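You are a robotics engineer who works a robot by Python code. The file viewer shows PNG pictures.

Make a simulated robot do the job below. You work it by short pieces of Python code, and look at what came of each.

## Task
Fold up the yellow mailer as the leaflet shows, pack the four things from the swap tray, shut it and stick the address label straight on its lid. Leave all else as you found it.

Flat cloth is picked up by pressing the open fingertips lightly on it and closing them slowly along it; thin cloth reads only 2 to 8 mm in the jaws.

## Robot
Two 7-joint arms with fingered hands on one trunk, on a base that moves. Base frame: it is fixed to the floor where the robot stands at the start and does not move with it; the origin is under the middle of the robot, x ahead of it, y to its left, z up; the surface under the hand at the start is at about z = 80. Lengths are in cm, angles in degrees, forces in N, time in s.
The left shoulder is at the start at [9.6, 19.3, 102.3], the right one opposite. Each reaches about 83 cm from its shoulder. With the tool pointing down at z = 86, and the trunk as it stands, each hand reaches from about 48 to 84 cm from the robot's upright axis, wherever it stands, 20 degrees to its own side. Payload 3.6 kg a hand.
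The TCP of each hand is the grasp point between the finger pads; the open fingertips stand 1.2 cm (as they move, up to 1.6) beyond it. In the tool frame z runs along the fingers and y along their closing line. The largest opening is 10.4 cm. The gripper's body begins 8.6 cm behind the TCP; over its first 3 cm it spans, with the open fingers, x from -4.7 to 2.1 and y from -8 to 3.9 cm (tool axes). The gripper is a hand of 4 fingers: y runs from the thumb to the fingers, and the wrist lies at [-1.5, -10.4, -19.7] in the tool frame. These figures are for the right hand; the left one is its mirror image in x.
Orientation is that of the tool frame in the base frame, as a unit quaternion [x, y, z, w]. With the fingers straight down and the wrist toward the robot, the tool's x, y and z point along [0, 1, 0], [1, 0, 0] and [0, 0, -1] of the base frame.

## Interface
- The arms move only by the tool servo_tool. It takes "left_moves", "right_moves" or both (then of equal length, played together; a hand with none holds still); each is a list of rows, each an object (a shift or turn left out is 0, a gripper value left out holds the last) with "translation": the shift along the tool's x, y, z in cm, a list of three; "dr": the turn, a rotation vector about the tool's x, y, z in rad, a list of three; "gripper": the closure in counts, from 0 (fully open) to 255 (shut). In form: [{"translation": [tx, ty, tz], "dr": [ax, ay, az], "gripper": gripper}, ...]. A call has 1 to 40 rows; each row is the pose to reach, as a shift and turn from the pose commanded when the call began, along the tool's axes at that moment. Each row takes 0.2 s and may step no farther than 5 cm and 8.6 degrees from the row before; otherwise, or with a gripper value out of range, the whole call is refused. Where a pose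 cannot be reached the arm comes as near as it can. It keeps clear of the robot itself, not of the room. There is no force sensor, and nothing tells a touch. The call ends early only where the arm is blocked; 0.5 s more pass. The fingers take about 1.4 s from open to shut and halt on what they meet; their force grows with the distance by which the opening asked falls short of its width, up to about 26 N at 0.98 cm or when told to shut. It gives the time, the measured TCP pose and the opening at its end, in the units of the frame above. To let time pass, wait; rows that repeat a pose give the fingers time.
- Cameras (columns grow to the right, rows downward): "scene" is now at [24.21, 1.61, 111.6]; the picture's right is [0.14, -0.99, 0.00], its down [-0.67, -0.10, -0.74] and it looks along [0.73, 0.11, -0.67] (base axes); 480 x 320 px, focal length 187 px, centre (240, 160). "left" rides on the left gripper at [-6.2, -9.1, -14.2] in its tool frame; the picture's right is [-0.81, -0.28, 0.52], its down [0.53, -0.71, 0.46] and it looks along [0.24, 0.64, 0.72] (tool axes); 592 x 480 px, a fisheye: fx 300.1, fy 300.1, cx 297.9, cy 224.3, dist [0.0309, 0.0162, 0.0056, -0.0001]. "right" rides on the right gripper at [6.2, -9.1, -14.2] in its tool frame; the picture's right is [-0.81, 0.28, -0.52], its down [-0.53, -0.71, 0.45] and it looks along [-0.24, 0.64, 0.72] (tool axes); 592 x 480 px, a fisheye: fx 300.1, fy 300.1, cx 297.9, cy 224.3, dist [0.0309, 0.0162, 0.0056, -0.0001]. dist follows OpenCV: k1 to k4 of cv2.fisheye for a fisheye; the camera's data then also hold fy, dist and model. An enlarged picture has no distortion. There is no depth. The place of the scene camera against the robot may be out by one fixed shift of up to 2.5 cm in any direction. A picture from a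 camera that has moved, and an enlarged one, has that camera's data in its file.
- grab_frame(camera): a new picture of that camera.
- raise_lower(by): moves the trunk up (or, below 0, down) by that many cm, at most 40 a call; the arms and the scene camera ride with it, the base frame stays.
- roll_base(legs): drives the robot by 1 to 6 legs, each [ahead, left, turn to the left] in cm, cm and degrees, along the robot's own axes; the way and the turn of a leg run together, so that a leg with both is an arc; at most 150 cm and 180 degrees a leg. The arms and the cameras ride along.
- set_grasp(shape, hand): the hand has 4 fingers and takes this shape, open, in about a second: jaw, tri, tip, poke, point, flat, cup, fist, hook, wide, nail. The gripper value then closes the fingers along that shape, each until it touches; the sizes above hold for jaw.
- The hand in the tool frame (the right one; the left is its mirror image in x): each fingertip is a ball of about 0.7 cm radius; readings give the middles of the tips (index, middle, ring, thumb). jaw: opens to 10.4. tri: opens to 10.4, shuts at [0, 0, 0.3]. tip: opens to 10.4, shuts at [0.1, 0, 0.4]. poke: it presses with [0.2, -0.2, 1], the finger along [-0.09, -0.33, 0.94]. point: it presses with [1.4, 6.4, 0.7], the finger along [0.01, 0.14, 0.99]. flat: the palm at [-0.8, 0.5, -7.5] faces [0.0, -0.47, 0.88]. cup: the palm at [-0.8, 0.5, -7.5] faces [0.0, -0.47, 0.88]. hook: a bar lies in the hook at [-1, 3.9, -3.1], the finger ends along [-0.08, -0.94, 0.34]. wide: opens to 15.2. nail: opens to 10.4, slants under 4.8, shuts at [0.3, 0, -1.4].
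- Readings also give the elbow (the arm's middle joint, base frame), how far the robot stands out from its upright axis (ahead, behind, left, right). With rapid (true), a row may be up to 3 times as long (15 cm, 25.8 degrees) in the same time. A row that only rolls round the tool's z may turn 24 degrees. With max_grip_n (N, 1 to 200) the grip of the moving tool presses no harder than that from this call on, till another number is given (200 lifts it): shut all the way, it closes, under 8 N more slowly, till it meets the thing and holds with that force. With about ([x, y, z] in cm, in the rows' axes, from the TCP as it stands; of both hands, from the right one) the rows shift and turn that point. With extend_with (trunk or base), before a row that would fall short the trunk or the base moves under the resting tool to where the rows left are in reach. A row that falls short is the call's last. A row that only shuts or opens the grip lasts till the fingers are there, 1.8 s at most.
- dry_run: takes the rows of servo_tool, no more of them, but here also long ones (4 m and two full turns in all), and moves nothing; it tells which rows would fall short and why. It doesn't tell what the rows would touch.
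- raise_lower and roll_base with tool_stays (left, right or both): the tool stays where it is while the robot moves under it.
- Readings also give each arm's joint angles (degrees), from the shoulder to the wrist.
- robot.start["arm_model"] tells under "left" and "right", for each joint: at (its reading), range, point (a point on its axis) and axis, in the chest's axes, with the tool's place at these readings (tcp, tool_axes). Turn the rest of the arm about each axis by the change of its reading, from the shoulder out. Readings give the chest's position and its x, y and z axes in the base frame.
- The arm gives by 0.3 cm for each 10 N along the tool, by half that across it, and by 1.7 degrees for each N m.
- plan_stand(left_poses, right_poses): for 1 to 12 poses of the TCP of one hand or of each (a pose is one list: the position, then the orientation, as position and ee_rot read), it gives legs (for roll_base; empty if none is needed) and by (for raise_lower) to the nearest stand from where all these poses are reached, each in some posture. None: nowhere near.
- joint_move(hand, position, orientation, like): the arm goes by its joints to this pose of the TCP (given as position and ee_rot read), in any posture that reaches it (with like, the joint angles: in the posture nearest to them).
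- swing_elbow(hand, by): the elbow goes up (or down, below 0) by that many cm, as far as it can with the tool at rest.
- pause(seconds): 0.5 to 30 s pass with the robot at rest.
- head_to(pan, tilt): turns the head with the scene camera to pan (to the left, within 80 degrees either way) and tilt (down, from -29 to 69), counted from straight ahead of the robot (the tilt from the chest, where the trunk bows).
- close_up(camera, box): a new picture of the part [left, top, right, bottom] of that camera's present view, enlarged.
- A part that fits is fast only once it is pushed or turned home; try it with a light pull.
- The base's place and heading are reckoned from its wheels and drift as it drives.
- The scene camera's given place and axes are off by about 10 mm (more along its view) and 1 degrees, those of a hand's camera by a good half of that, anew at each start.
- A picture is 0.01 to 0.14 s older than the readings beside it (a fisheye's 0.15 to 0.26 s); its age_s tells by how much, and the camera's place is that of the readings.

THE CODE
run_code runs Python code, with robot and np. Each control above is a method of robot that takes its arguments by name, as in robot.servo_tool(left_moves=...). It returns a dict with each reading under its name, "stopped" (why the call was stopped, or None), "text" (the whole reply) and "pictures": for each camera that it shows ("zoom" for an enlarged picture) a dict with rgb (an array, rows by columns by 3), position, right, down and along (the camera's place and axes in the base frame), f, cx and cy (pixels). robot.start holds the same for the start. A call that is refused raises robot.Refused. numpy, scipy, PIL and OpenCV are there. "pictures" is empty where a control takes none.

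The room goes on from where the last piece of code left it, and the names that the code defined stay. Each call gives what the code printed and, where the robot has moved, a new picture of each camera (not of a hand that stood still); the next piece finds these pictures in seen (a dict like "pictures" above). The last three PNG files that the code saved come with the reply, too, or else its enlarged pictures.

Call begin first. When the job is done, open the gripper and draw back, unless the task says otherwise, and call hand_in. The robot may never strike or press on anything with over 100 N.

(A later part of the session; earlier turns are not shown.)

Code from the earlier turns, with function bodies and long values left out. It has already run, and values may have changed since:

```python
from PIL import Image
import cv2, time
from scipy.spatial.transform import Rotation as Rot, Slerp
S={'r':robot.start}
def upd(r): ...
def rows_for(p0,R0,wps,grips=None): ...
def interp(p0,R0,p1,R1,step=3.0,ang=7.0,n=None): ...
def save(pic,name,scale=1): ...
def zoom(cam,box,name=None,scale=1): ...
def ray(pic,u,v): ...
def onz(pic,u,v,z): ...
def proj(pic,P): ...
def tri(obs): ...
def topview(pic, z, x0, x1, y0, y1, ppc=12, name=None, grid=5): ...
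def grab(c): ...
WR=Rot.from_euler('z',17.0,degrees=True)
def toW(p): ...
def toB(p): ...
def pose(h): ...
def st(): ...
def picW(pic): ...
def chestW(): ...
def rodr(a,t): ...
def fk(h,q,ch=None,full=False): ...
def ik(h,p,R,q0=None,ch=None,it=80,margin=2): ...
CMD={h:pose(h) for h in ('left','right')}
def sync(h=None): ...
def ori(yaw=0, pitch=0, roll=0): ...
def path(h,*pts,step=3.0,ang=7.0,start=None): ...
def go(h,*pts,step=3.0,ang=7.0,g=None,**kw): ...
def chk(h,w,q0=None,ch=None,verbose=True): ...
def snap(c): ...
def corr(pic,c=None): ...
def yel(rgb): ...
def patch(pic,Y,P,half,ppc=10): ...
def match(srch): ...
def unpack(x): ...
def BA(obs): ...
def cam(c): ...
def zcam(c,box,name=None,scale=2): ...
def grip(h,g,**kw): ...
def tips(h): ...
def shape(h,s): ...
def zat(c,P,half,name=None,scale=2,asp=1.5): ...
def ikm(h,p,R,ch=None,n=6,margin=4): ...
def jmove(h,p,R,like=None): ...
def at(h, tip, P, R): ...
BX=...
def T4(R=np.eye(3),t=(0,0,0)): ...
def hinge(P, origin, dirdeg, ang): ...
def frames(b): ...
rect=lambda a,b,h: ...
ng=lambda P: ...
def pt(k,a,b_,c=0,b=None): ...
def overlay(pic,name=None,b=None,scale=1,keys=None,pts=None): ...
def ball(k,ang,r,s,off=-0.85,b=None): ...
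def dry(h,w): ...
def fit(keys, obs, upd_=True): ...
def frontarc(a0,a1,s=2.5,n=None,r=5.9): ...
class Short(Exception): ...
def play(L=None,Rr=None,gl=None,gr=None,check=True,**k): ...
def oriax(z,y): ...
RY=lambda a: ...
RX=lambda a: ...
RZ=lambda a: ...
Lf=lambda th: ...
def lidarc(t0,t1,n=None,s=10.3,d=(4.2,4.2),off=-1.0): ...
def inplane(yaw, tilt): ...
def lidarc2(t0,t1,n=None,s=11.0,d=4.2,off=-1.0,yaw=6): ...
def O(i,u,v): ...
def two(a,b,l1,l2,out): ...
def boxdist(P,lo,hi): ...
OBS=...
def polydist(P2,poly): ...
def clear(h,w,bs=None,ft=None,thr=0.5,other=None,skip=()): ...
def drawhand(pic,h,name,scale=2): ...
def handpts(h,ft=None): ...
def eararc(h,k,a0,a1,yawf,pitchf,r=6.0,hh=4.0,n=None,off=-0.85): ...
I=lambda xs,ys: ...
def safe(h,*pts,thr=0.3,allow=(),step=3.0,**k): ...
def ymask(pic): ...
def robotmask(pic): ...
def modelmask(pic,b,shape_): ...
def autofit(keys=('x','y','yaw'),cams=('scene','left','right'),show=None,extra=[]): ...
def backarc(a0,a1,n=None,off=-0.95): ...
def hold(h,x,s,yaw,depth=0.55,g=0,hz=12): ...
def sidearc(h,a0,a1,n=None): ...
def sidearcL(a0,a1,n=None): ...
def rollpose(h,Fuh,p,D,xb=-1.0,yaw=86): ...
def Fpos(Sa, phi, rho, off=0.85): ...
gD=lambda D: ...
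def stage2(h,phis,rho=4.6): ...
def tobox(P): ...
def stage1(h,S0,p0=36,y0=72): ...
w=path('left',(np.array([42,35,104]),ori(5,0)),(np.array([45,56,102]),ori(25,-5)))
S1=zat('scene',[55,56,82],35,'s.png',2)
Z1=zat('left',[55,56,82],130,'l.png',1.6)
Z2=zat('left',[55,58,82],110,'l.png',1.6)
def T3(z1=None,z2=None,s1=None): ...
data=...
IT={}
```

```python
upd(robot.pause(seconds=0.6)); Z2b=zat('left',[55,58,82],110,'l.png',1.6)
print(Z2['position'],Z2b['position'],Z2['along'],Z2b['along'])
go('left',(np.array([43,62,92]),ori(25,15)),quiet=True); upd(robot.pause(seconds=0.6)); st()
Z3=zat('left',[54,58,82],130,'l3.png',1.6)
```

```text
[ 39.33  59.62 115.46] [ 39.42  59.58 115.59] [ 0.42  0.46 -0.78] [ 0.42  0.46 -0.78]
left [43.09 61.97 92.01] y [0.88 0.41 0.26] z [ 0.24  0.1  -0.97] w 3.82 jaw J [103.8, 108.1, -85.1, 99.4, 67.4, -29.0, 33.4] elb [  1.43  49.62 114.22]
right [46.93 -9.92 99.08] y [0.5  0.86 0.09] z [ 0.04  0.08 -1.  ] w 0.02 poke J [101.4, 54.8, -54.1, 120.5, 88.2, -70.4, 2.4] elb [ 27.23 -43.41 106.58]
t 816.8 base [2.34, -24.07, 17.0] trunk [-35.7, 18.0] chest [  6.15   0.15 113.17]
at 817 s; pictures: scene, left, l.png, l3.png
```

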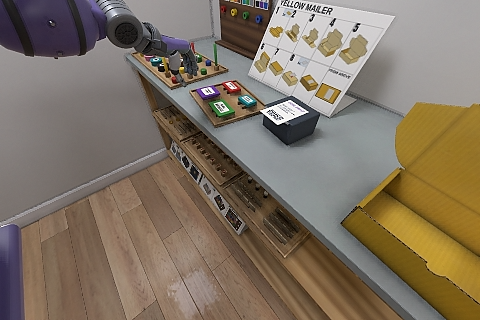

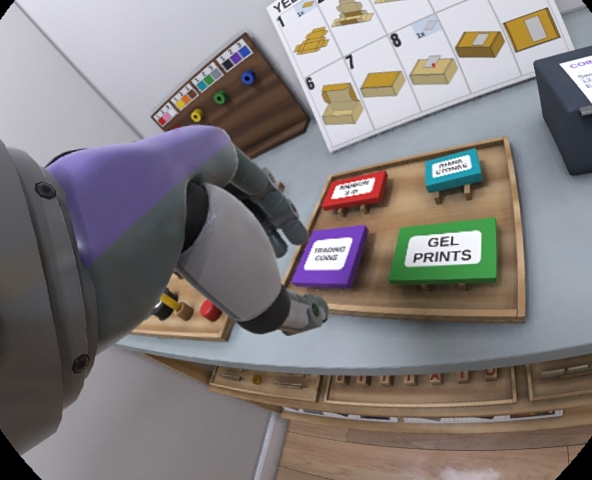

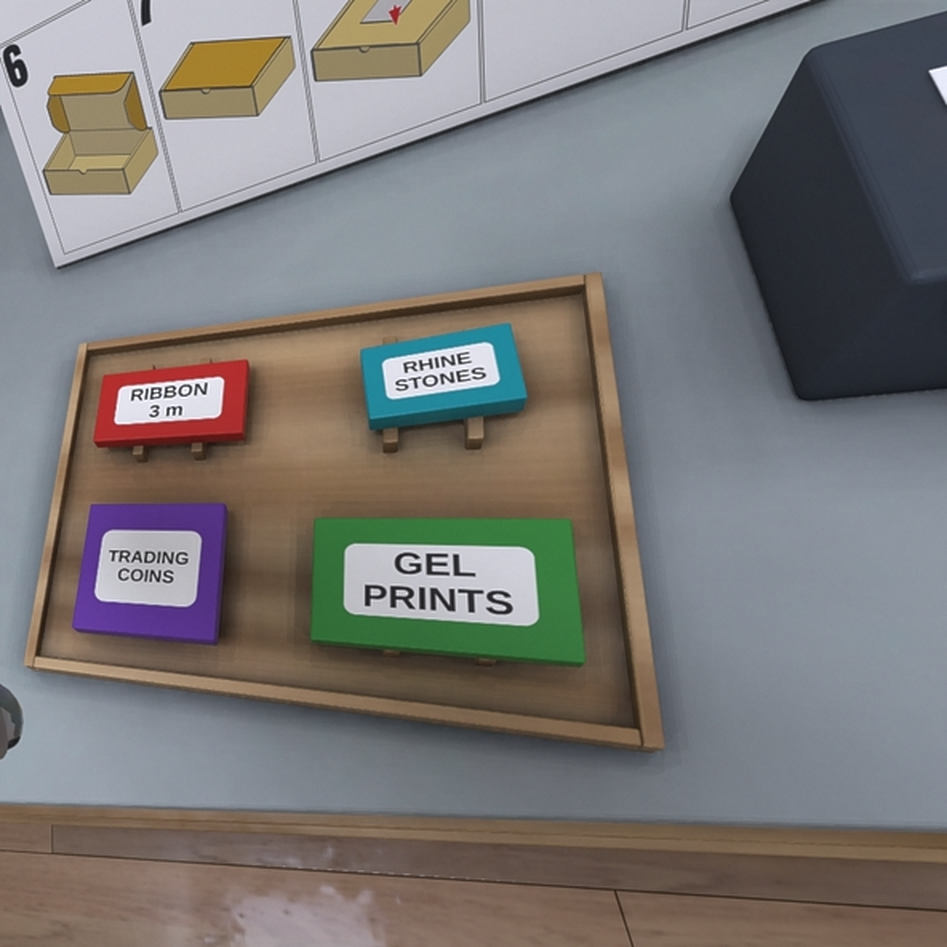

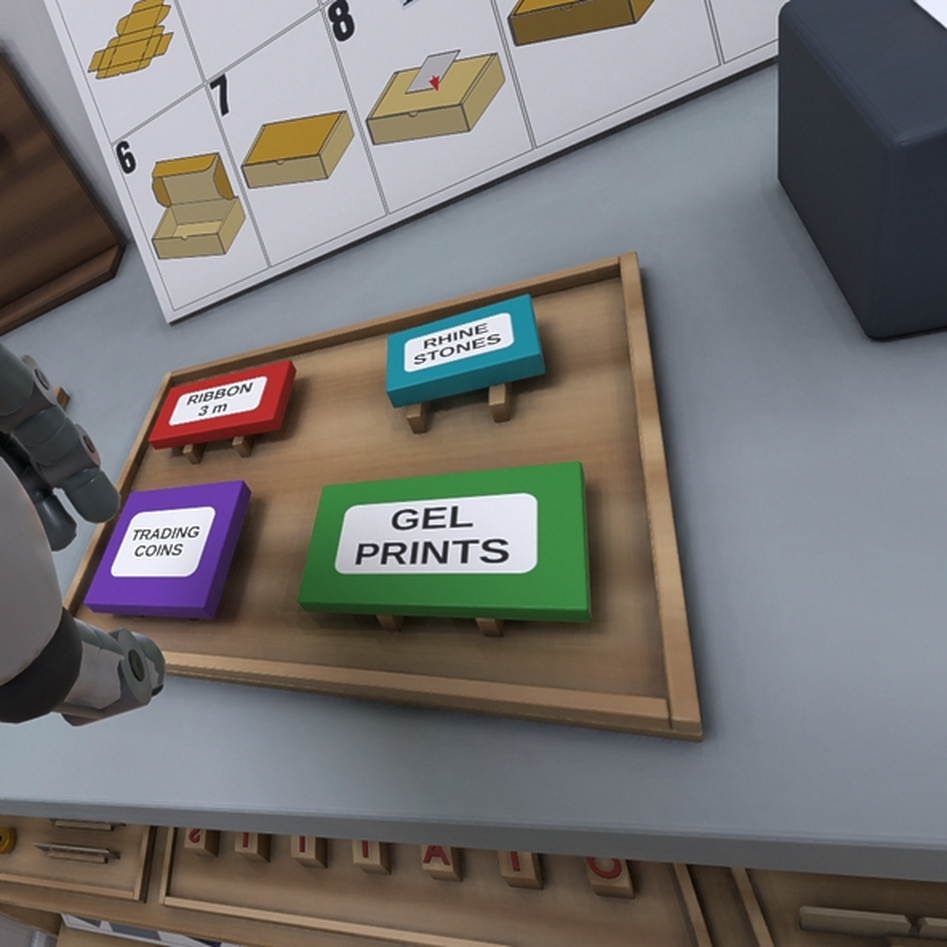

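```python
data={'green':[((314,519),(322,486)),((570,519),(582,462)),((584,661),(591,611)),((311,640),(299,600))],
'teal':[((360,350),(386,330)),((511,324),(530,294)),((526,398),(543,351)),((368,417),(387,391))],
'red':[((103,375),(169,388)),((249,360),(291,360)),((244,430),(277,417)),((95,436),(149,437))],
'purple':[((91,504),(131,491)),((225,504),(245,481)),((216,640),(205,612)),((73,628),(84,603))],
'tray':[((79,344),(165,374)),((600,273),(636,252)),((663,747),(702,734))]}
for k,v in data.items():
    Ps=[]
    for a,b in v:
        P,r=tri([(Z2b,a[0]/1.6,a[1]/1.6),(Z3,b[0]/1.6,b[1]/1.6)]); Ps.append(P); print(k,np.round(P,2),np.round(r,2))
    IT[k]=np.array(Ps)
ITEM={}
for k in ('green','teal','red','purple'):
    P=IT[k]; z=P[:,2].mean()
    Q=np.array([(np.array(onz(Z2b,a[0]/1.6,a[1]/1.6,z))+np.array(onz(Z3,b[0]/1.6,b[1]/1.6,z)))/2 for a,b in data[k]])
    ex=(Q[0]+Q[1]-Q[2]-Q[3])/2; ey_=(Q[0]+Q[3]-Q[1]-Q[2])/2
    yaw=np.degrees(np.arctan2(ex[1]-ey_[0],ex[0]+ey_[1]))
    ITEM[k]=dict(c=Q.mean(0),dx=np.linalg.norm(ex),dy=np.linalg.norm(ey_),yaw=yaw); print(k,ITEM[k])
# thickness from Z3
for nm,top,bot in (('green',IT['green'][2],(590,622)),('teal',IT['teal'][3],(393,408)),('red',IT['red'][2],(282,428)),('purple',IT['purple'][2],(214,618))):
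    print(nm,[ (round(d,1),np.round(np.array(proj(Z3,top-np.array([0,0,d]))[0])*1.6)) for d in (0,0.8,1.2,1.6)],bot)
```

```text
green [53.44 59.47 82.5 ] [0.02 0.02]
green [51.98 50.59 82.24] [0.03 0.03]
green [46.41 51.58 82.02] [0.01 0.01]
green [47.86 60.43 82.46] [0.06 0.06]
teal [61.5  56.11 83.36] [0.11 0.11]
teal [61.27 50.35 82.84] [0.04 0.04]
teal [57.51 50.65 82.74] [0.1 0.1]
teal [58.16 56.45 82.6 ] [0.02 0.02]
red [64.43 68.97 82.7 ] [0.01 0.01]
red [63.   61.09 82.59] [0. 0.]
red [59.   61.84 82.34] [0.03 0.03]
red [60.38 69.64 82.68] [0.03 0.03]
purple [56.13 69.97 82.74] [0.04 0.04]
purple [54.94 63.2  82.49] [0.02 0.02]
purple [48.07 64.45 82.41] [0.1 0.1]
purple [49.26 71.21 82.72] [0. 0.]
tray [68.46 70.86 81.21] [0.02 0.02]
tray [64.04 46.23 81.08] [0.04 0.04]
tray [43.47 49.92 80.35] [0.1 0.1]
green {'c': array([49.94, 55.55, 82.3 ]), 'dx': np.float64(5.730753508696745), 'dy': np.float64(9.027317042253408), 'yaw': np.float64(-10.240709977219394)}
teal {'c': array([59.64, 53.41, 82.89]), 'dx': np.float64(3.9774372950972374), 'dy': np.float64(5.807827057243909), 'yaw': np.float64(-5.574053601639886)}
red {'c': array([61.71, 65.4 , 82.58]), 'dx': np.float64(4.211705240322144), 'dy': np.float64(8.093076052968339), 'yaw': np.float64(-10.710673210962057)}
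purple {'c': array([52.11, 67.23, 82.59]), 'dx': np.float64(7.014526497169395), 'dy': np.float64(7.036694463515616), 'yaw': np.float64(-10.609191588210704)}
green [(0, array([591., 611.])), (0.8, array([595., 625.])), (1.2, array([596., 631.])), (1.6, array([598., 638.]))] (590, 622)
teal [(0, array([387., 391.])), (0.8, array([392., 404.])), (1.2, array([395., 410.])), (1.6, array([398., 415.]))] (393, 408)
red [(0, array([277., 418.])), (0.8, array([283., 428.])), (1.2, array([286., 433.])), (1.6, array([289., 438.]))] (282, 428)
purple [(0, array([206., 610.])), (0.8, array([215., 620.])), (1.2, array([220., 624.])), (1.6, array([224., 629.]))] (214, 618)
at 817 s; pictures: none, as the robot has not moved
```

```python
r=robot.pause(seconds=0.5); upd(r); print(r['text'][:1500])
def Bp(p,R): return [float(v) for v in toB(p)]+[float(v) for v in (WR*R).as_quat()]
for dy in (0,90,-90):
    ps=[Bp(np.r_[v['c'][:2],82.5],ori(v['yaw']+dy,0)) for v in ITEM.values()]+[Bp(np.array([52.8,y,81.5]),ori(-4+dy,0)) for y in (0,-9)]
    try: print(dy,robot.plan_stand(left_poses=ps)['text'][:300])
    except Exception as e: print(e)
```

```text
time: 817.3
left_position: [25.42, 47.81, 92.01]
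left_ee_rot: [0.404, 0.905, 0.118, 0.056]
left_gripper_width: 3.82
left_shape: jaw
left_fingertips: [[-0.61, 2.59, 0.32], [1.08, 2.57, 0.33], [2.67, 2.62, -0.01], [0.15, -2.58, 0.32]]
left_joint angles: [103.8, 108.1, -85.1, 99.4, 67.4, -29.0, 33.3]
left_elbow: [-10.81, 23.82, 114.22]
right_position: [50.12, -19.83, 99.08]
right_ee_rot: [0.115, 0.992, 0.043, 0.003]
right_gripper_width: 0.02
right_shape: poke
right_fingertips: [[0.16, -0.08, 0.29], [-0.92, -0.35, -4.73], [-2.51, -0.69, -5.5], [0.54, -0.4, -4.09]]
right_joint angles: [101.4, 54.8, -54.1, 120.5, 88.2, -70.4, 2.4]
right_elbow: [41.06, -57.6, 106.58]
trunk travel left (down, up): [-35.7, 18.0]
robot x, y, heading: [2.34, -24.07, 17.0]
stands out: [52.1, 27.2, 67.4, 50.9]
chest position: [8.17, -22.11, 113.17]
chest axes: [[0.8158, 0.2508, -0.5211], [-0.2939, 0.9558, 0.0], [0.4981, 0.1532, 0.8535]]
head pan, tilt: [49.9, 48.0]
0 legs: [[7.5, 15.0, 0.0], [0.0, 0.0, -15.0]]
by: 0.0
90 legs: [[7.5, 7.5, 0.0], [0.0, 0.0, -30.0]]
by: -10.0
-90 legs: [[7.5, 30.0, 0.0], [0.0, 0.0, -30.0]]
by: -20.0
at 817 s; pictures: scene
```

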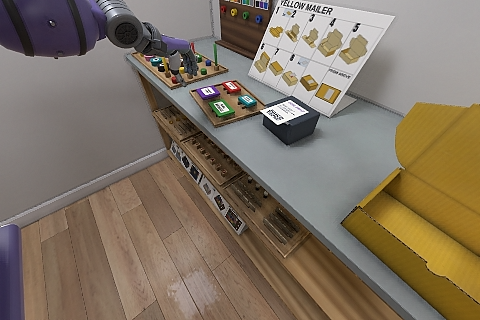

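```python
tg={k:(np.r_[v['c'][:2],82.5],ori(v['yaw'],0)) for k,v in ITEM.items()}
tg.update({k+'+':(np.r_[v['c'][:2],95],ori(v['yaw'],0)) for k,v in ITEM.items() if k=='red'})
tg.update({'bL':(np.array([52.8,0,81.5]),ori(-4,0)),'bR':(np.array([52.5,-9,81.5]),ori(-4,0)),'bR+':(np.array([50,-9,96]),ori(-4,0)),'b90':(np.array([52.5,-7,81.5]),ori(-94,0))})
for sh in ((0,0),(0,12),(0,18),(4,15),(4,20),(6,16),(0,24)):
    out={}
    for k,(p,R) in tg.items():
        q,e,a=ikm('left',p-np.array([*sh,0]),R,n=3); out[k]=(round(e,1),int(q[3]))
    print(sh,out)
```

```text
(0, 0) {'green': (0.0, 72), 'teal': (0.0, 53), 'red': (13.7, 21), 'purple': (4.8, 18), 'red+': (6.8, 35), 'bL': (0.0, 107), 'bR': (0.0, 95), 'bR+': (0.0, 104), 'b90': (0.0, 76)}
(0, 12) {'green': (0.0, 99), 'teal': (0.0, 81), 'red': (0.0, 39), 'purple': (0.0, 68), 'red+': (0.0, 44), 'bL': (0.0, 89), 'bR': (0.0, 70), 'bR+': (0.0, 79), 'b90': (0.0, 55)}
(0, 18) {'green': (0.0, 108), 'teal': (0.0, 90), 'red': (0.0, 60), 'purple': (0.0, 83), 'red+': (0.0, 63), 'bL': (0.0, 77), 'bR': (3.7, 58), 'bR+': (3.5, 67), 'b90': (0.0, 35)}
(4, 15) {'green': (0.0, 111), 'teal': (0.0, 96), 'red': (0.0, 65), 'purple': (0.0, 84), 'red+': (0.0, 69), 'bL': (0.0, 92), 'bR': (0.0, 70), 'bR+': (0.0, 79), 'b90': (0.0, 63)}
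(4, 20) {'green': (0.0, 118), 'teal': (0.0, 102), 'red': (0.0, 77), 'purple': (0.0, 95), 'red+': (0.0, 80), 'bL': (0.0, 81), 'bR': (5.1, 64), 'bR+': (5.9, 77), 'b90': (0.0, 48)}
(6, 16) {'green': (0.0, 116), 'teal': (0.0, 102), 'red': (0.0, 73), 'purple': (0.0, 91), 'red+': (0.0, 77), 'bL': (0.0, 94), 'bR': (0.2, 73), 'bR+': (0.2, 81), 'b90': (0.0, 67)}
(0, 24) {'green': (0.0, 115), 'teal': (0.0, 95), 'red': (0.0, 73), 'purple': (0.0, 94), 'red+': (0.0, 76), 'bL': (0.2, 61), 'bR': (14.6, 54), 'bR+': (12.1, 60), 'b90': (5.1, 37)}
at 817 s; pictures: none, as the robot has not moved
```

```python
OBS['tray']=([43,46,80],[69,75,81.1]); OBS['pegs']=([44,78,80],[75,120,93])
def gpose(k,dz=0.5,bot=81.8):
    v=ITEM[k]; R=ori(v['yaw'],0); c=np.array(v['c'],float); c[2]=bot+dz
    return at('left',[0.25,0,0.32],c,R)
def settle(t=0.5): upd(robot.pause(seconds=t))
pg,Rg=gpose('green',0.45)
safe('left',(pg+np.array([0,0,7]),Rg),gl=gD(5.7+1.4+1.9),quiet=True)
go('left',pg+np.array([0,0,2.0]),quiet=True); settle()
def mark(pic,name,pts,scale=1.5):
    im=cv2.resize(np.asarray(pic['rgb']).astype(np.uint8),None,fx=scale,fy=scale,interpolation=cv2.INTER_CUBIC)
    for P in pts:
        u,v=proj(pic,P)[0]; cv2.circle(im,(int((u+.5)*scale),int((v+.5)*scale)),3,(255,0,255),1)
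    Image.fromarray(im).save(name)
def corners(k):
    v=ITEM[k]; R=Rot.from_euler('z',v['yaw'],degrees=True)
    return [v['c']+R.apply([a*v['dx']/2,b*v['dy']/2,0]) for a,b in ((1,1),(1,-1),(-1,-1),(-1,1))]
mark(zat('left',ITEM['green']['c'],110),'l.png',corners('green')+list(tips('left')))
mark(zat('scene',ITEM['green']['c'],20),'s.png',corners('green')+list(tips('left')),2)
print(np.round(tips('left'),2))
```

```text
left 6 rows; near: {}
[[54.18 53.91 84.16]
 [54.48 55.55 84.24]
 [54.86 57.17 84.5 ]
 [45.57 56.14 84.37]]
at 820 s; pictures: scene, left, l.png, s.png
```

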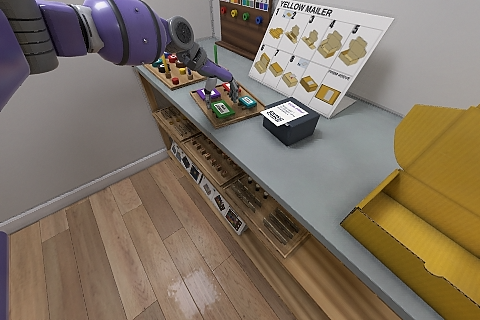

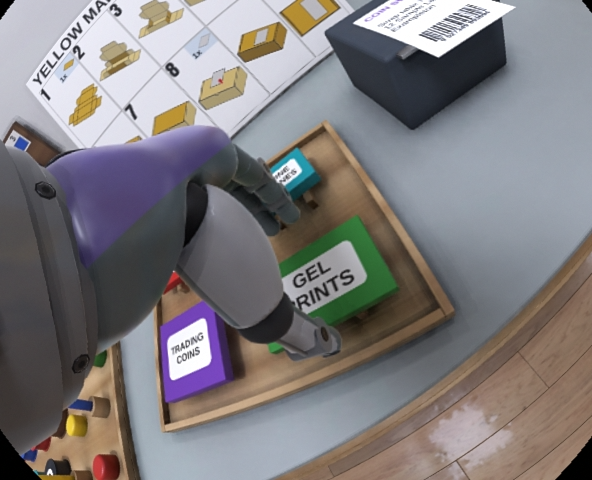

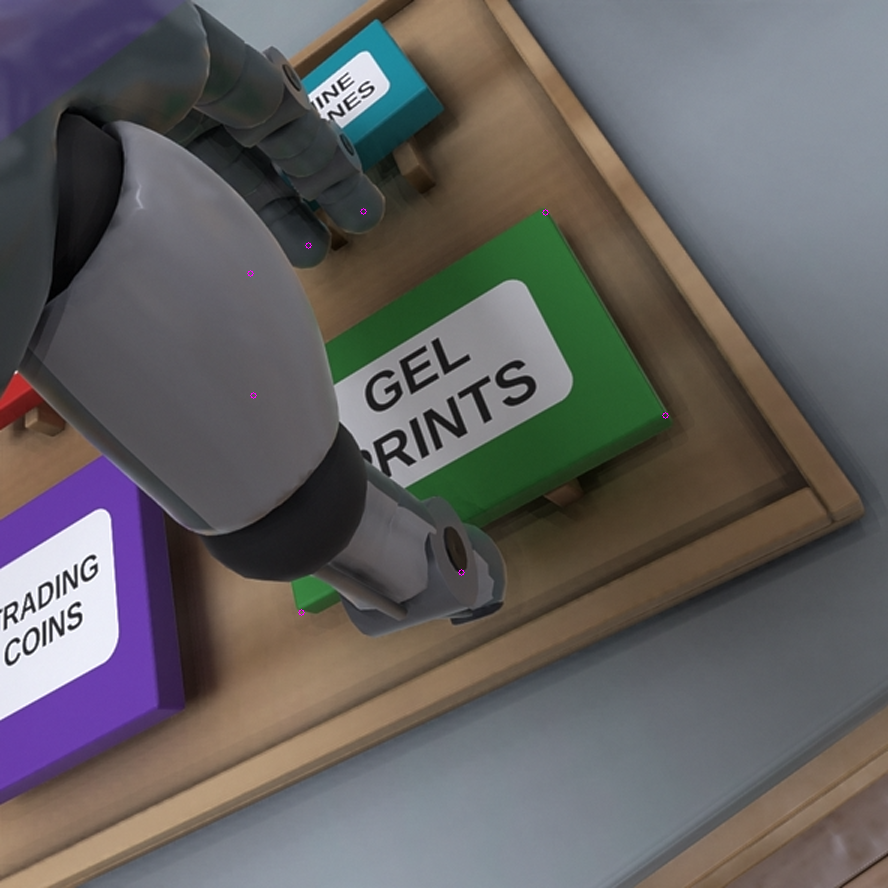

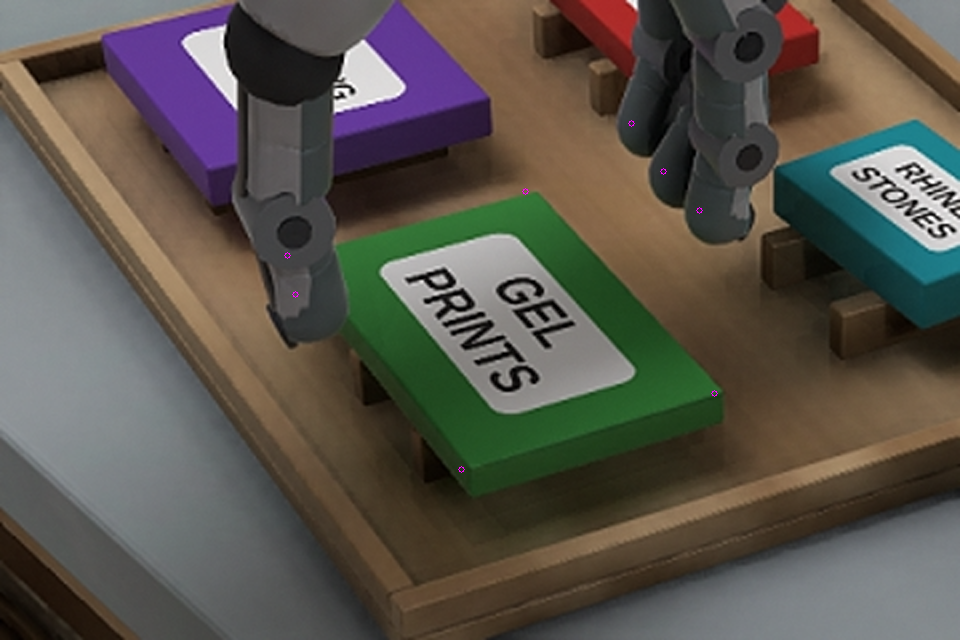

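```python
go('left',pg,step=1.0,quiet=True)
print(np.round(tips('left'),2))
play(L=[CMD['left']]*3,gl=255,max_grip_n=8,quiet=True); settle(); st()
zat('scene',ITEM['green']['c'],20,'s0.png',1.6)
go('left',pg+np.array([0,0,3]),step=1.0,quiet=True); settle(); st()
zat('scene',ITEM['green']['c']+np.array([0,0,2]),20,'s.png',1.6)
```

```text
[[54.32 53.86 82.18]
 [54.63 55.5  82.26]
 [55.   57.12 82.53]
 [45.71 56.09 82.37]]
left [50.02 55.26 82.59] y [ 0.98 -0.18  0.  ] z [ 0. -0. -1.] w 5.24 jaw J [95.9, 83.6, -81.0, 72.0, 113.4, -41.0, -34.6] elb [ 13.58  50.11 110.28]
right [46.94 -9.93 99.08] y [0.5  0.86 0.09] z [ 0.04  0.08 -1.  ] w 0.02 poke J [100.6, 55.0, -54.4, 120.5, 87.8, -69.9, 2.2] elb [ 27.   -43.39 107.1 ]
t 823.1 base [2.34, -24.07, 17.0] trunk [-35.7, 18.0] chest [  6.08  -0.04 113.65]
left [50.   55.31 85.67] y [ 0.98 -0.18  0.  ] z [ 0. -0. -1.] w 5.21 jaw J [98.3, 85.2, -78.6, 73.9, 110.2, -45.2, -31.4] elb [ 13.19  50.04 111.2 ]
right [46.94 -9.93 99.08] y [0.5  0.86 0.09] z [ 0.04  0.08 -1.  ] w 0.02 poke J [100.6, 55.0, -54.4, 120.5, 87.8, -69.9, 2.2] elb [ 27.   -43.39 107.1 ]
t 824.6 base [2.34, -24.07, 17.0] trunk [-35.7, 18.0] chest [  6.08  -0.04 113.65]
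at 825 s; pictures: scene, left, s0.png, s.png
```

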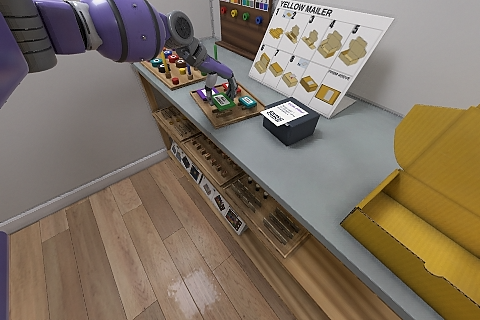

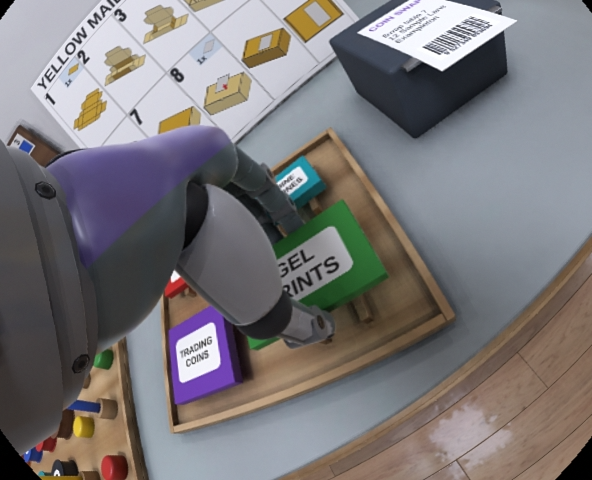

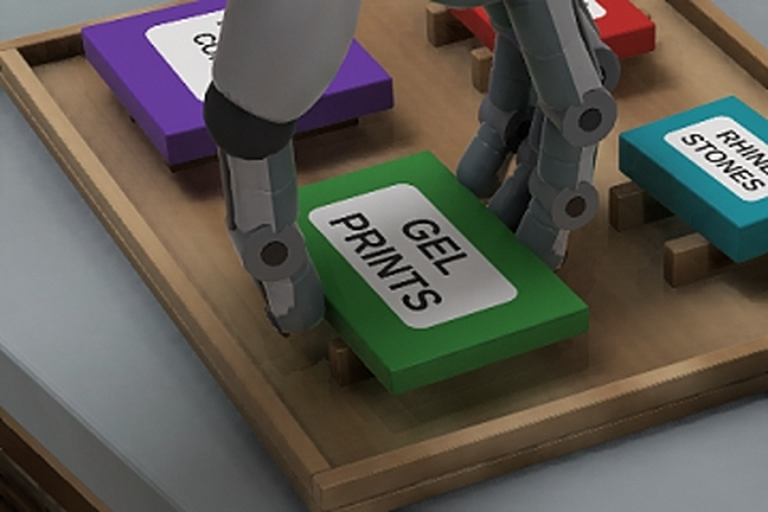

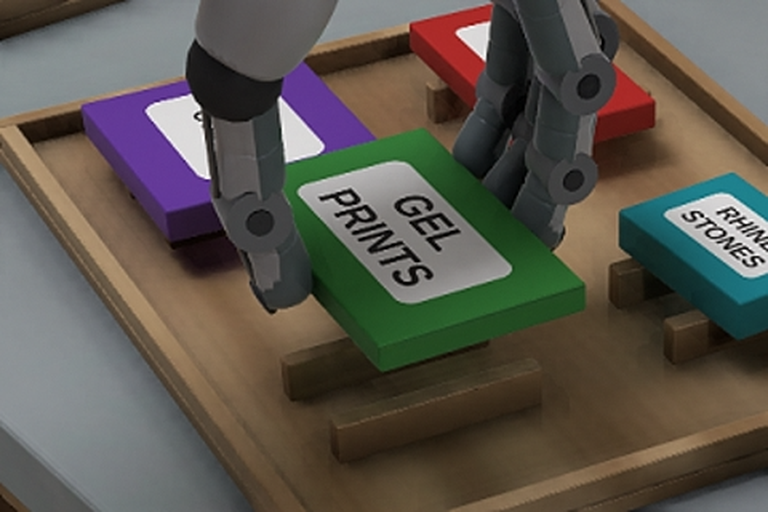

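```python
safe('right',(np.array([43,-27,101]),ori(20,0)),quiet=True)
upd(robot.head_to(pan=0,tilt=50))
Rb=ori(BX['yaw'],0)
safe('left',pg+np.array([-1,0,13]),(np.array([48,25,96]),Rb),(np.array([50,-2,95]),Rb),quiet=True,thr=1.0); settle()
pics=autofit(('x','y','yaw','B','L'),show=('scene','left')); st()
```

```text
right 6 rows; near: {}
left 25 rows; near: {}
left at [49.74 -2.17 95.35] err [-0.26 -0.17  0.35] 0.6 deg w 5.21
{'x': 52.89, 'y': -4.62, 'yaw': -3.36, 'B': 82.62, 'L': 4.24}
left [49.74 -2.19 95.31] y [ 1.   -0.08  0.  ] z [ 0.   -0.01 -1.  ] w 5.21 jaw J [118.8, 23.2, -82.2, 115.7, 53.6, -94.2, 84.3] elb [ 37.87  29.   111.23]
right [ 42.88 -26.97 101.01] y [ 0.94  0.34 -0.  ] z [-0.01  0.   -1.  ] w 0.02 poke J [97.4, 85.6, -46.1, 131.7, 85.6, -73.1, 27.6] elb [ 12.75 -50.33 112.22]
t 834.0 base [2.34, -24.07, 17.0] trunk [-35.7, 18.0] chest [  6.17  -0.07 113.2 ]
at 834 s; pictures: scene, right, left, fit.png
```

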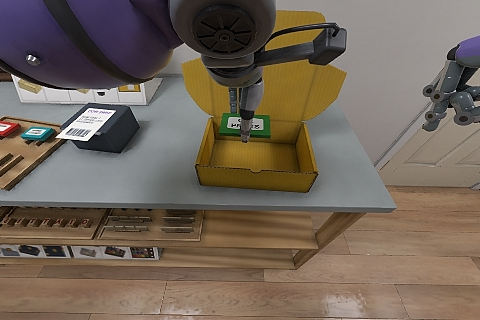

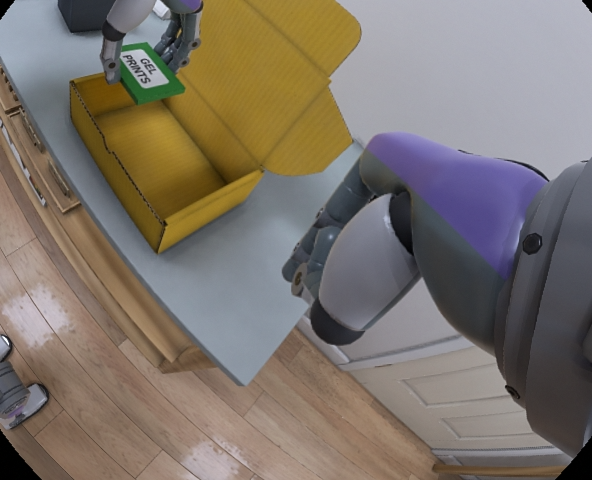

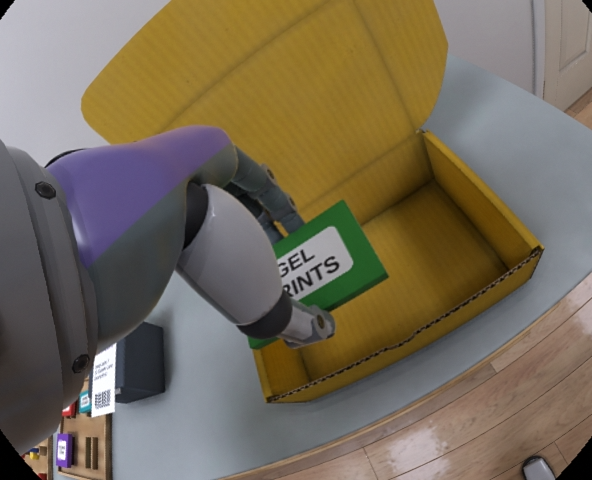

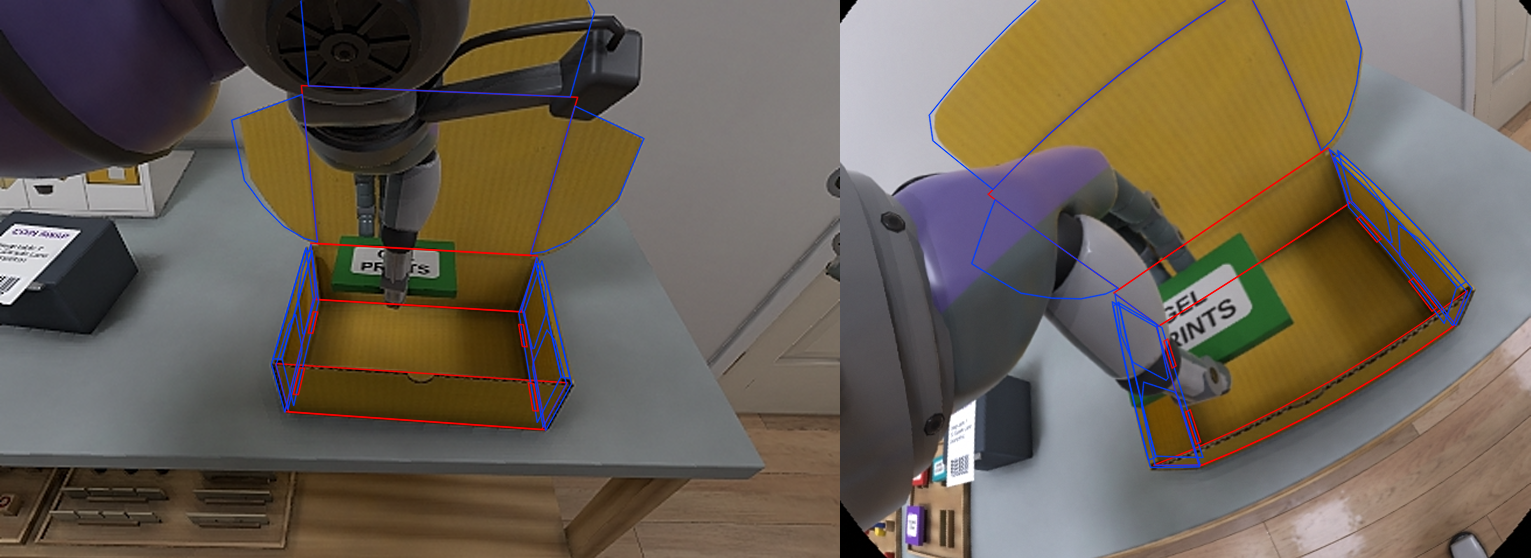

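```python
def place(xb,yb,zt,wid,yaw=0,open_by=1.2):
    R=ori(BX['yaw']+yaw,0); c=pt('floor',xb,yb,0); c[2]=zt
    p,_=at('left',[0.25,0,0.32],c,R)
    w=path('left',(np.r_[p[:2],92.5],R),(p+np.array([0,0,1.5]),R))
    res=clear('left',w,thr=0.6)
    if [k for k in res if k[0] not in ('floor','table')]: raise Short('close')
    play(L=w,quiet=True); go('left',p,step=0.6,quiet=True); print(np.round([tobox(t) for t in tips('left')],2))
    play(L=[CMD['left']]*3,gl=[gD(wid+1.4+open_by*k) for k in (0.2,0.6,1)],quiet=True)
    go('left',np.r_[p[:2],93],quiet=True); settle()
place(0.3,-4.2,81.3,5.7)
zat('left',pt('floor',0,-3,0),110,'l.png',1.3)
```

```text
left 7 rows; near: {}
[[ 3.53 -5.3   1.21]
 [ 3.53 -3.59  1.2 ]
 [ 3.55 -1.82  1.67]
 [-3.26 -4.79  1.45]]
at 840 s; pictures: scene, left, l.png
```

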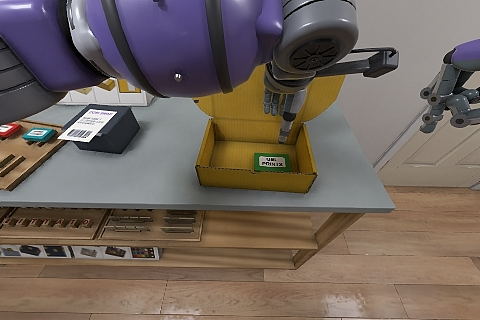

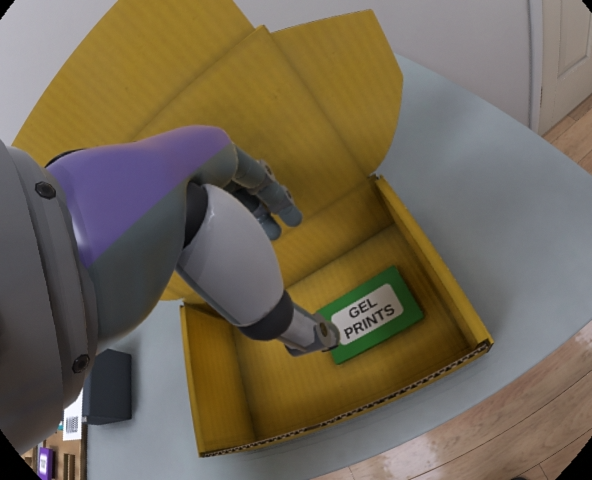

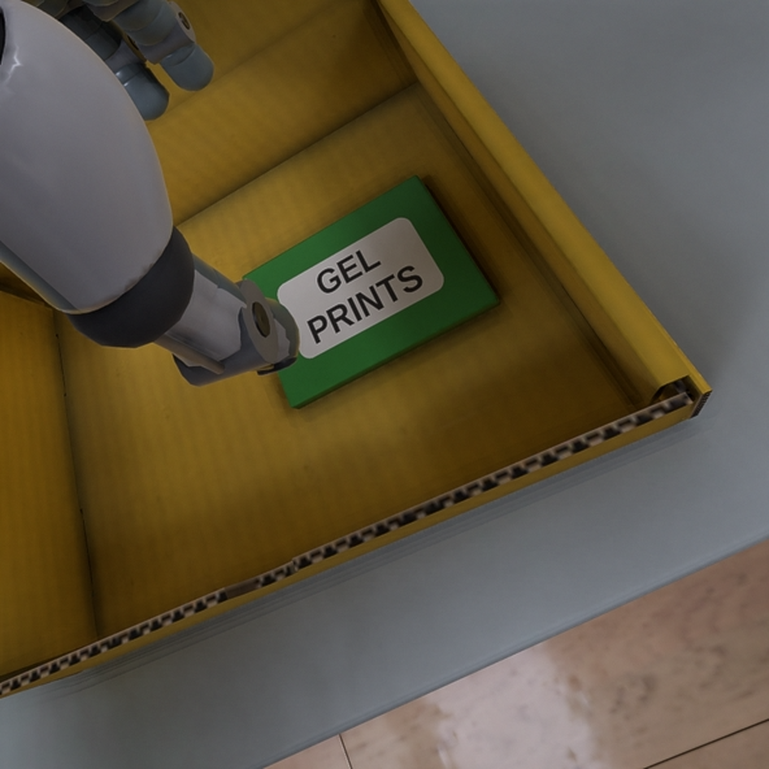

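```python
pg,Rg=gpose('teal',0.68)
upd(robot.head_to(pan=50,tilt=48))
safe('left',(np.array([49,0,95]),Rb),(np.array([49,25,96]),Rb),(pg+np.array([-3,0,12]),Rg),pg+np.array([0,0,6]),gl=gD(4.0+1.4+2.2),quiet=True,thr=1.0)
go('left',pg+np.array([0,0,1.8]),quiet=True); settle()
def look(k):
    mark(zat('left',ITEM[k]['c'],110),'l.png',corners(k)+list(tips('left')),1.3)
    mark(zat('scene',ITEM[k]['c'],18),'s.png',corners(k)+list(tips('left')),1.7)
    print(np.round(tips('left'),2))
look('teal')
```

```text
left 26 rows; near: {}
[[63.62 52.05 84.18]
 [63.76 53.76 84.09]
 [64.05 55.49 84.52]
 [56.   53.39 84.25]]
at 849 s; pictures: scene, left, l.png, s.png
```

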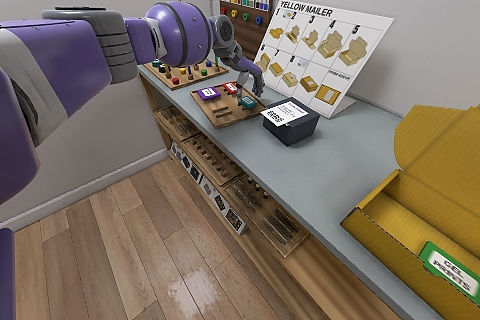

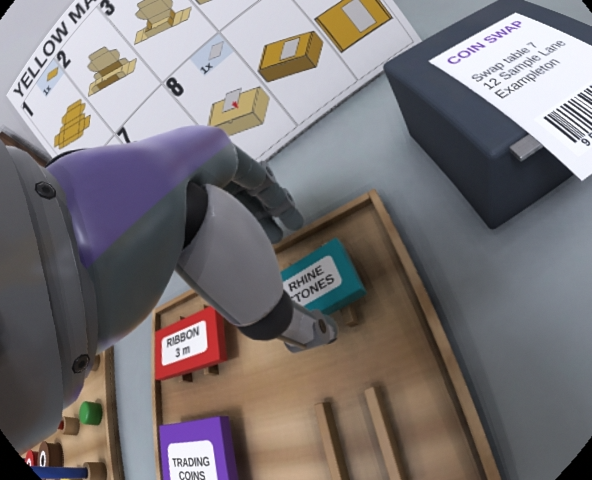

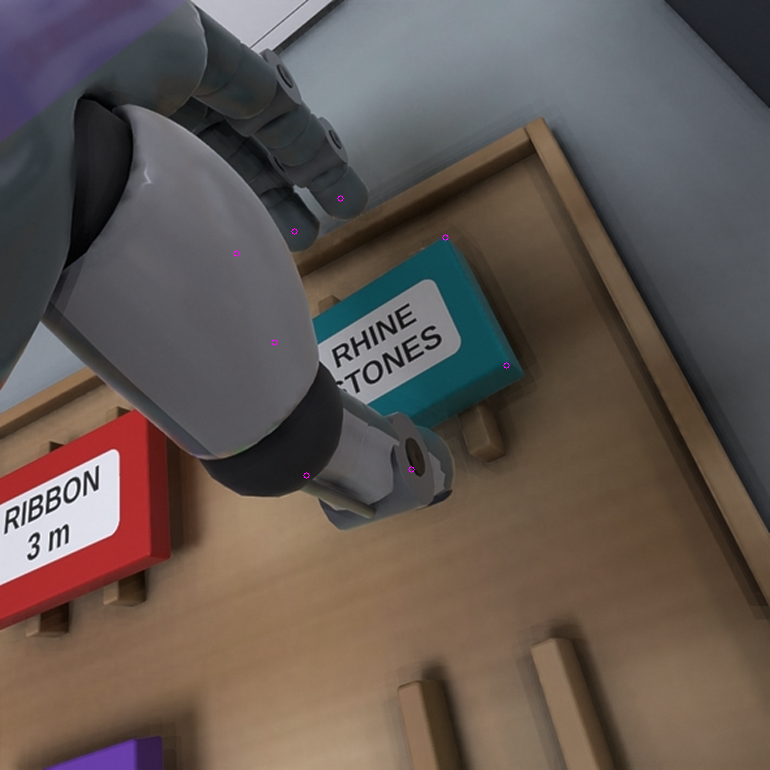

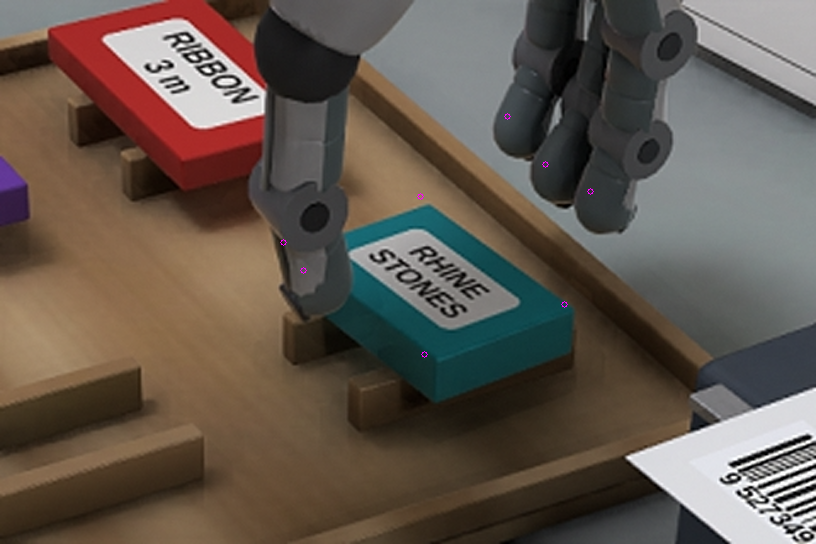

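```python
def take(k,pg):
    go('left',pg,step=0.9,quiet=True); print(np.round(tips('left'),2))
    play(L=[CMD['left']]*3,gl=255,max_grip_n=8,quiet=True); settle(); print('w',S['r']['left_gripper_width'])
    go('left',pg+np.array([0,0,3]),step=1.0,quiet=True); settle(); print('w',S['r']['left_gripper_width'])
    zat('scene',ITEM[k]['c']+np.array([0,0,2]),18,'s.png',1.6)
take('teal',pg)
```

```text
[[63.53 52.19 82.49]
 [63.67 53.9  82.41]
 [63.98 55.63 82.84]
 [55.92 53.57 82.56]]
w 3.3
w 3.24
at 853 s; pictures: scene, left, s.png
```

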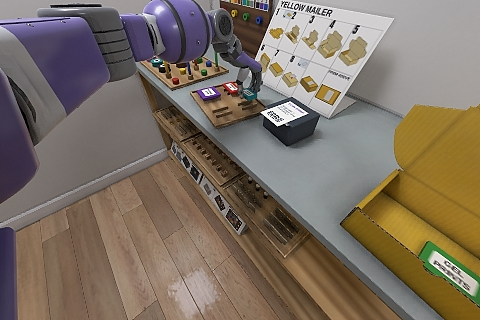

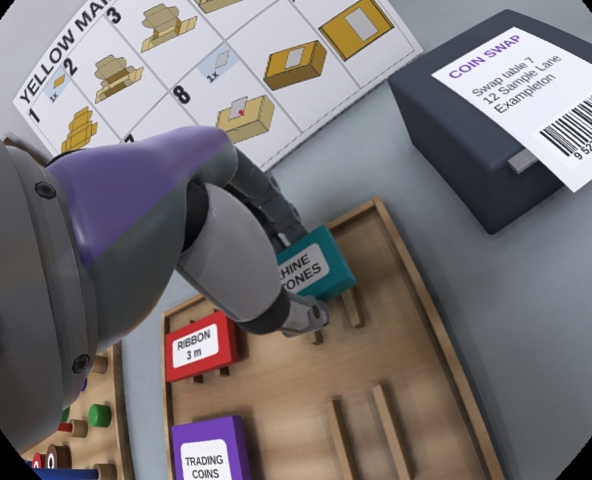

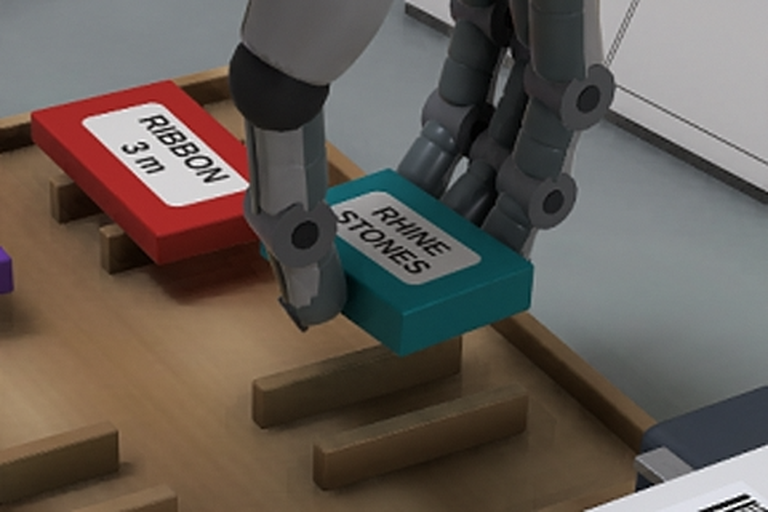

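```python
upd(robot.head_to(pan=0,tilt=50))
safe('left',pg+np.array([-2,0,13]),(np.array([49,25,96]),Rb),(np.array([51,-2,95]),Rb),quiet=True,thr=1.0)
place(0.3,-4.2,81.95,3.9)
zat('left',pt('floor',0,-3,0),110,'l.png',1.3)
```

```text
left 24 rows; near: {}
left 6 rows; near: {}
[[ 2.34 -5.17  1.78]
 [ 2.31 -3.44  1.9 ]
 [ 2.29 -1.8   2.15]
 [-2.6  -4.57  1.89]]
at 866 s; pictures: scene, left, l.png
```

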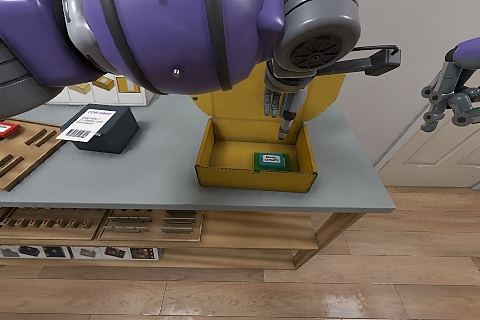

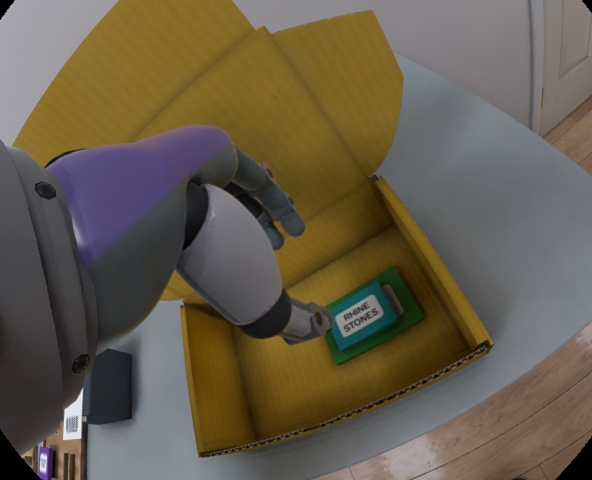

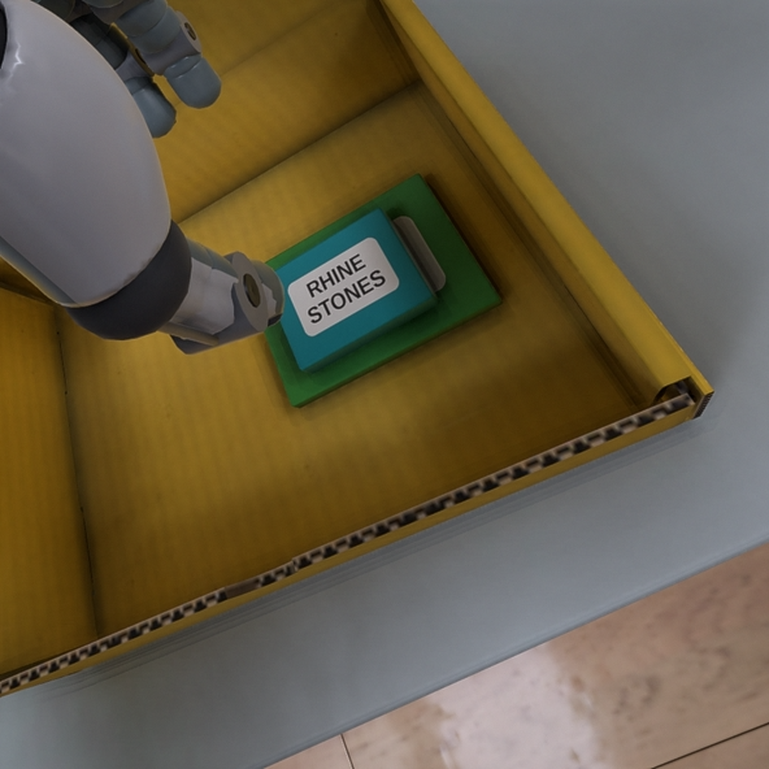

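```python
safe('left',(np.array([49,0,97]),Rb),(np.array([46,22,101]),Rb),quiet=True,thr=1.0)
safe('right',(np.array([42,-34,102]),ori(20,0)),quiet=True)
r=upd(robot.roll_base(legs=[[1,16,0]])); sync(); st()
upd(robot.head_to(pan=40,tilt=48))
pg,Rg=gpose('purple',0.45)
safe('left',(pg+np.array([-2,-2,12]),Rg),pg+np.array([0,0,6]),gl=gD(7.0+1.4+2.0),quiet=True,thr=1.0)
go('left',pg+np.array([0,0,2.3]),quiet=True); settle(); look('purple'); st()
```

```text
left 12 rows; near: {}
left at [ 45.72  21.71 101.23] err [-0.28 -0.29  0.23] 0.5 deg w 5.01
right 3 rows; near: {}
left [ 47.01  37.85 101.08] y [ 1.   -0.07 -0.  ] z [-0. -0. -1.] w 5.01 jaw J [120.8, 70.3, -70.3, 132.8, 71.7, -84.3, 57.6] elb [ 21.69  63.66 112.89]
right [ 43.12 -17.99 102.09] y [ 0.94  0.34 -0.  ] z [-0.  0. -1.] w 0.02 poke J [95.2, 97.7, -46.6, 124.6, 96.7, -66.1, 10.6] elb [  7.95 -34.56 115.  ]
t 872.5 base [-1.29, -8.5, 17.1] trunk [-35.6, 18.1] chest [  7.24  16.08 113.37]
left 13 rows; near: {}
[[56.8  65.55 84.46]
 [57.03 67.17 84.71]
 [57.55 68.84 84.83]
 [46.7  68.03 84.62]]
left [51.79 67.11 84.95] y [ 0.98 -0.18  0.  ] z [ 0. -0. -1.] w 8.88 jaw J [95.6, 85.5, -76.0, 83.1, 101.3, -42.5, -19.5] elb [ 13.88  66.05 110.67]
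right [ 43.12 -18.   102.09] y [ 0.94  0.34 -0.  ] z [-0.  0. -1.] w 0.02 poke J [95.2, 97.7, -46.6, 124.6, 96.7, -66.1, 10.6] elb [  7.95 -34.56 115.  ]
t 878.4 base [-1.29, -8.48, 17.1] trunk [-35.6, 18.1] chest [  7.22  16.07 113.37]
at 878 s; pictures: scene, right, left, l.png, s.png
```

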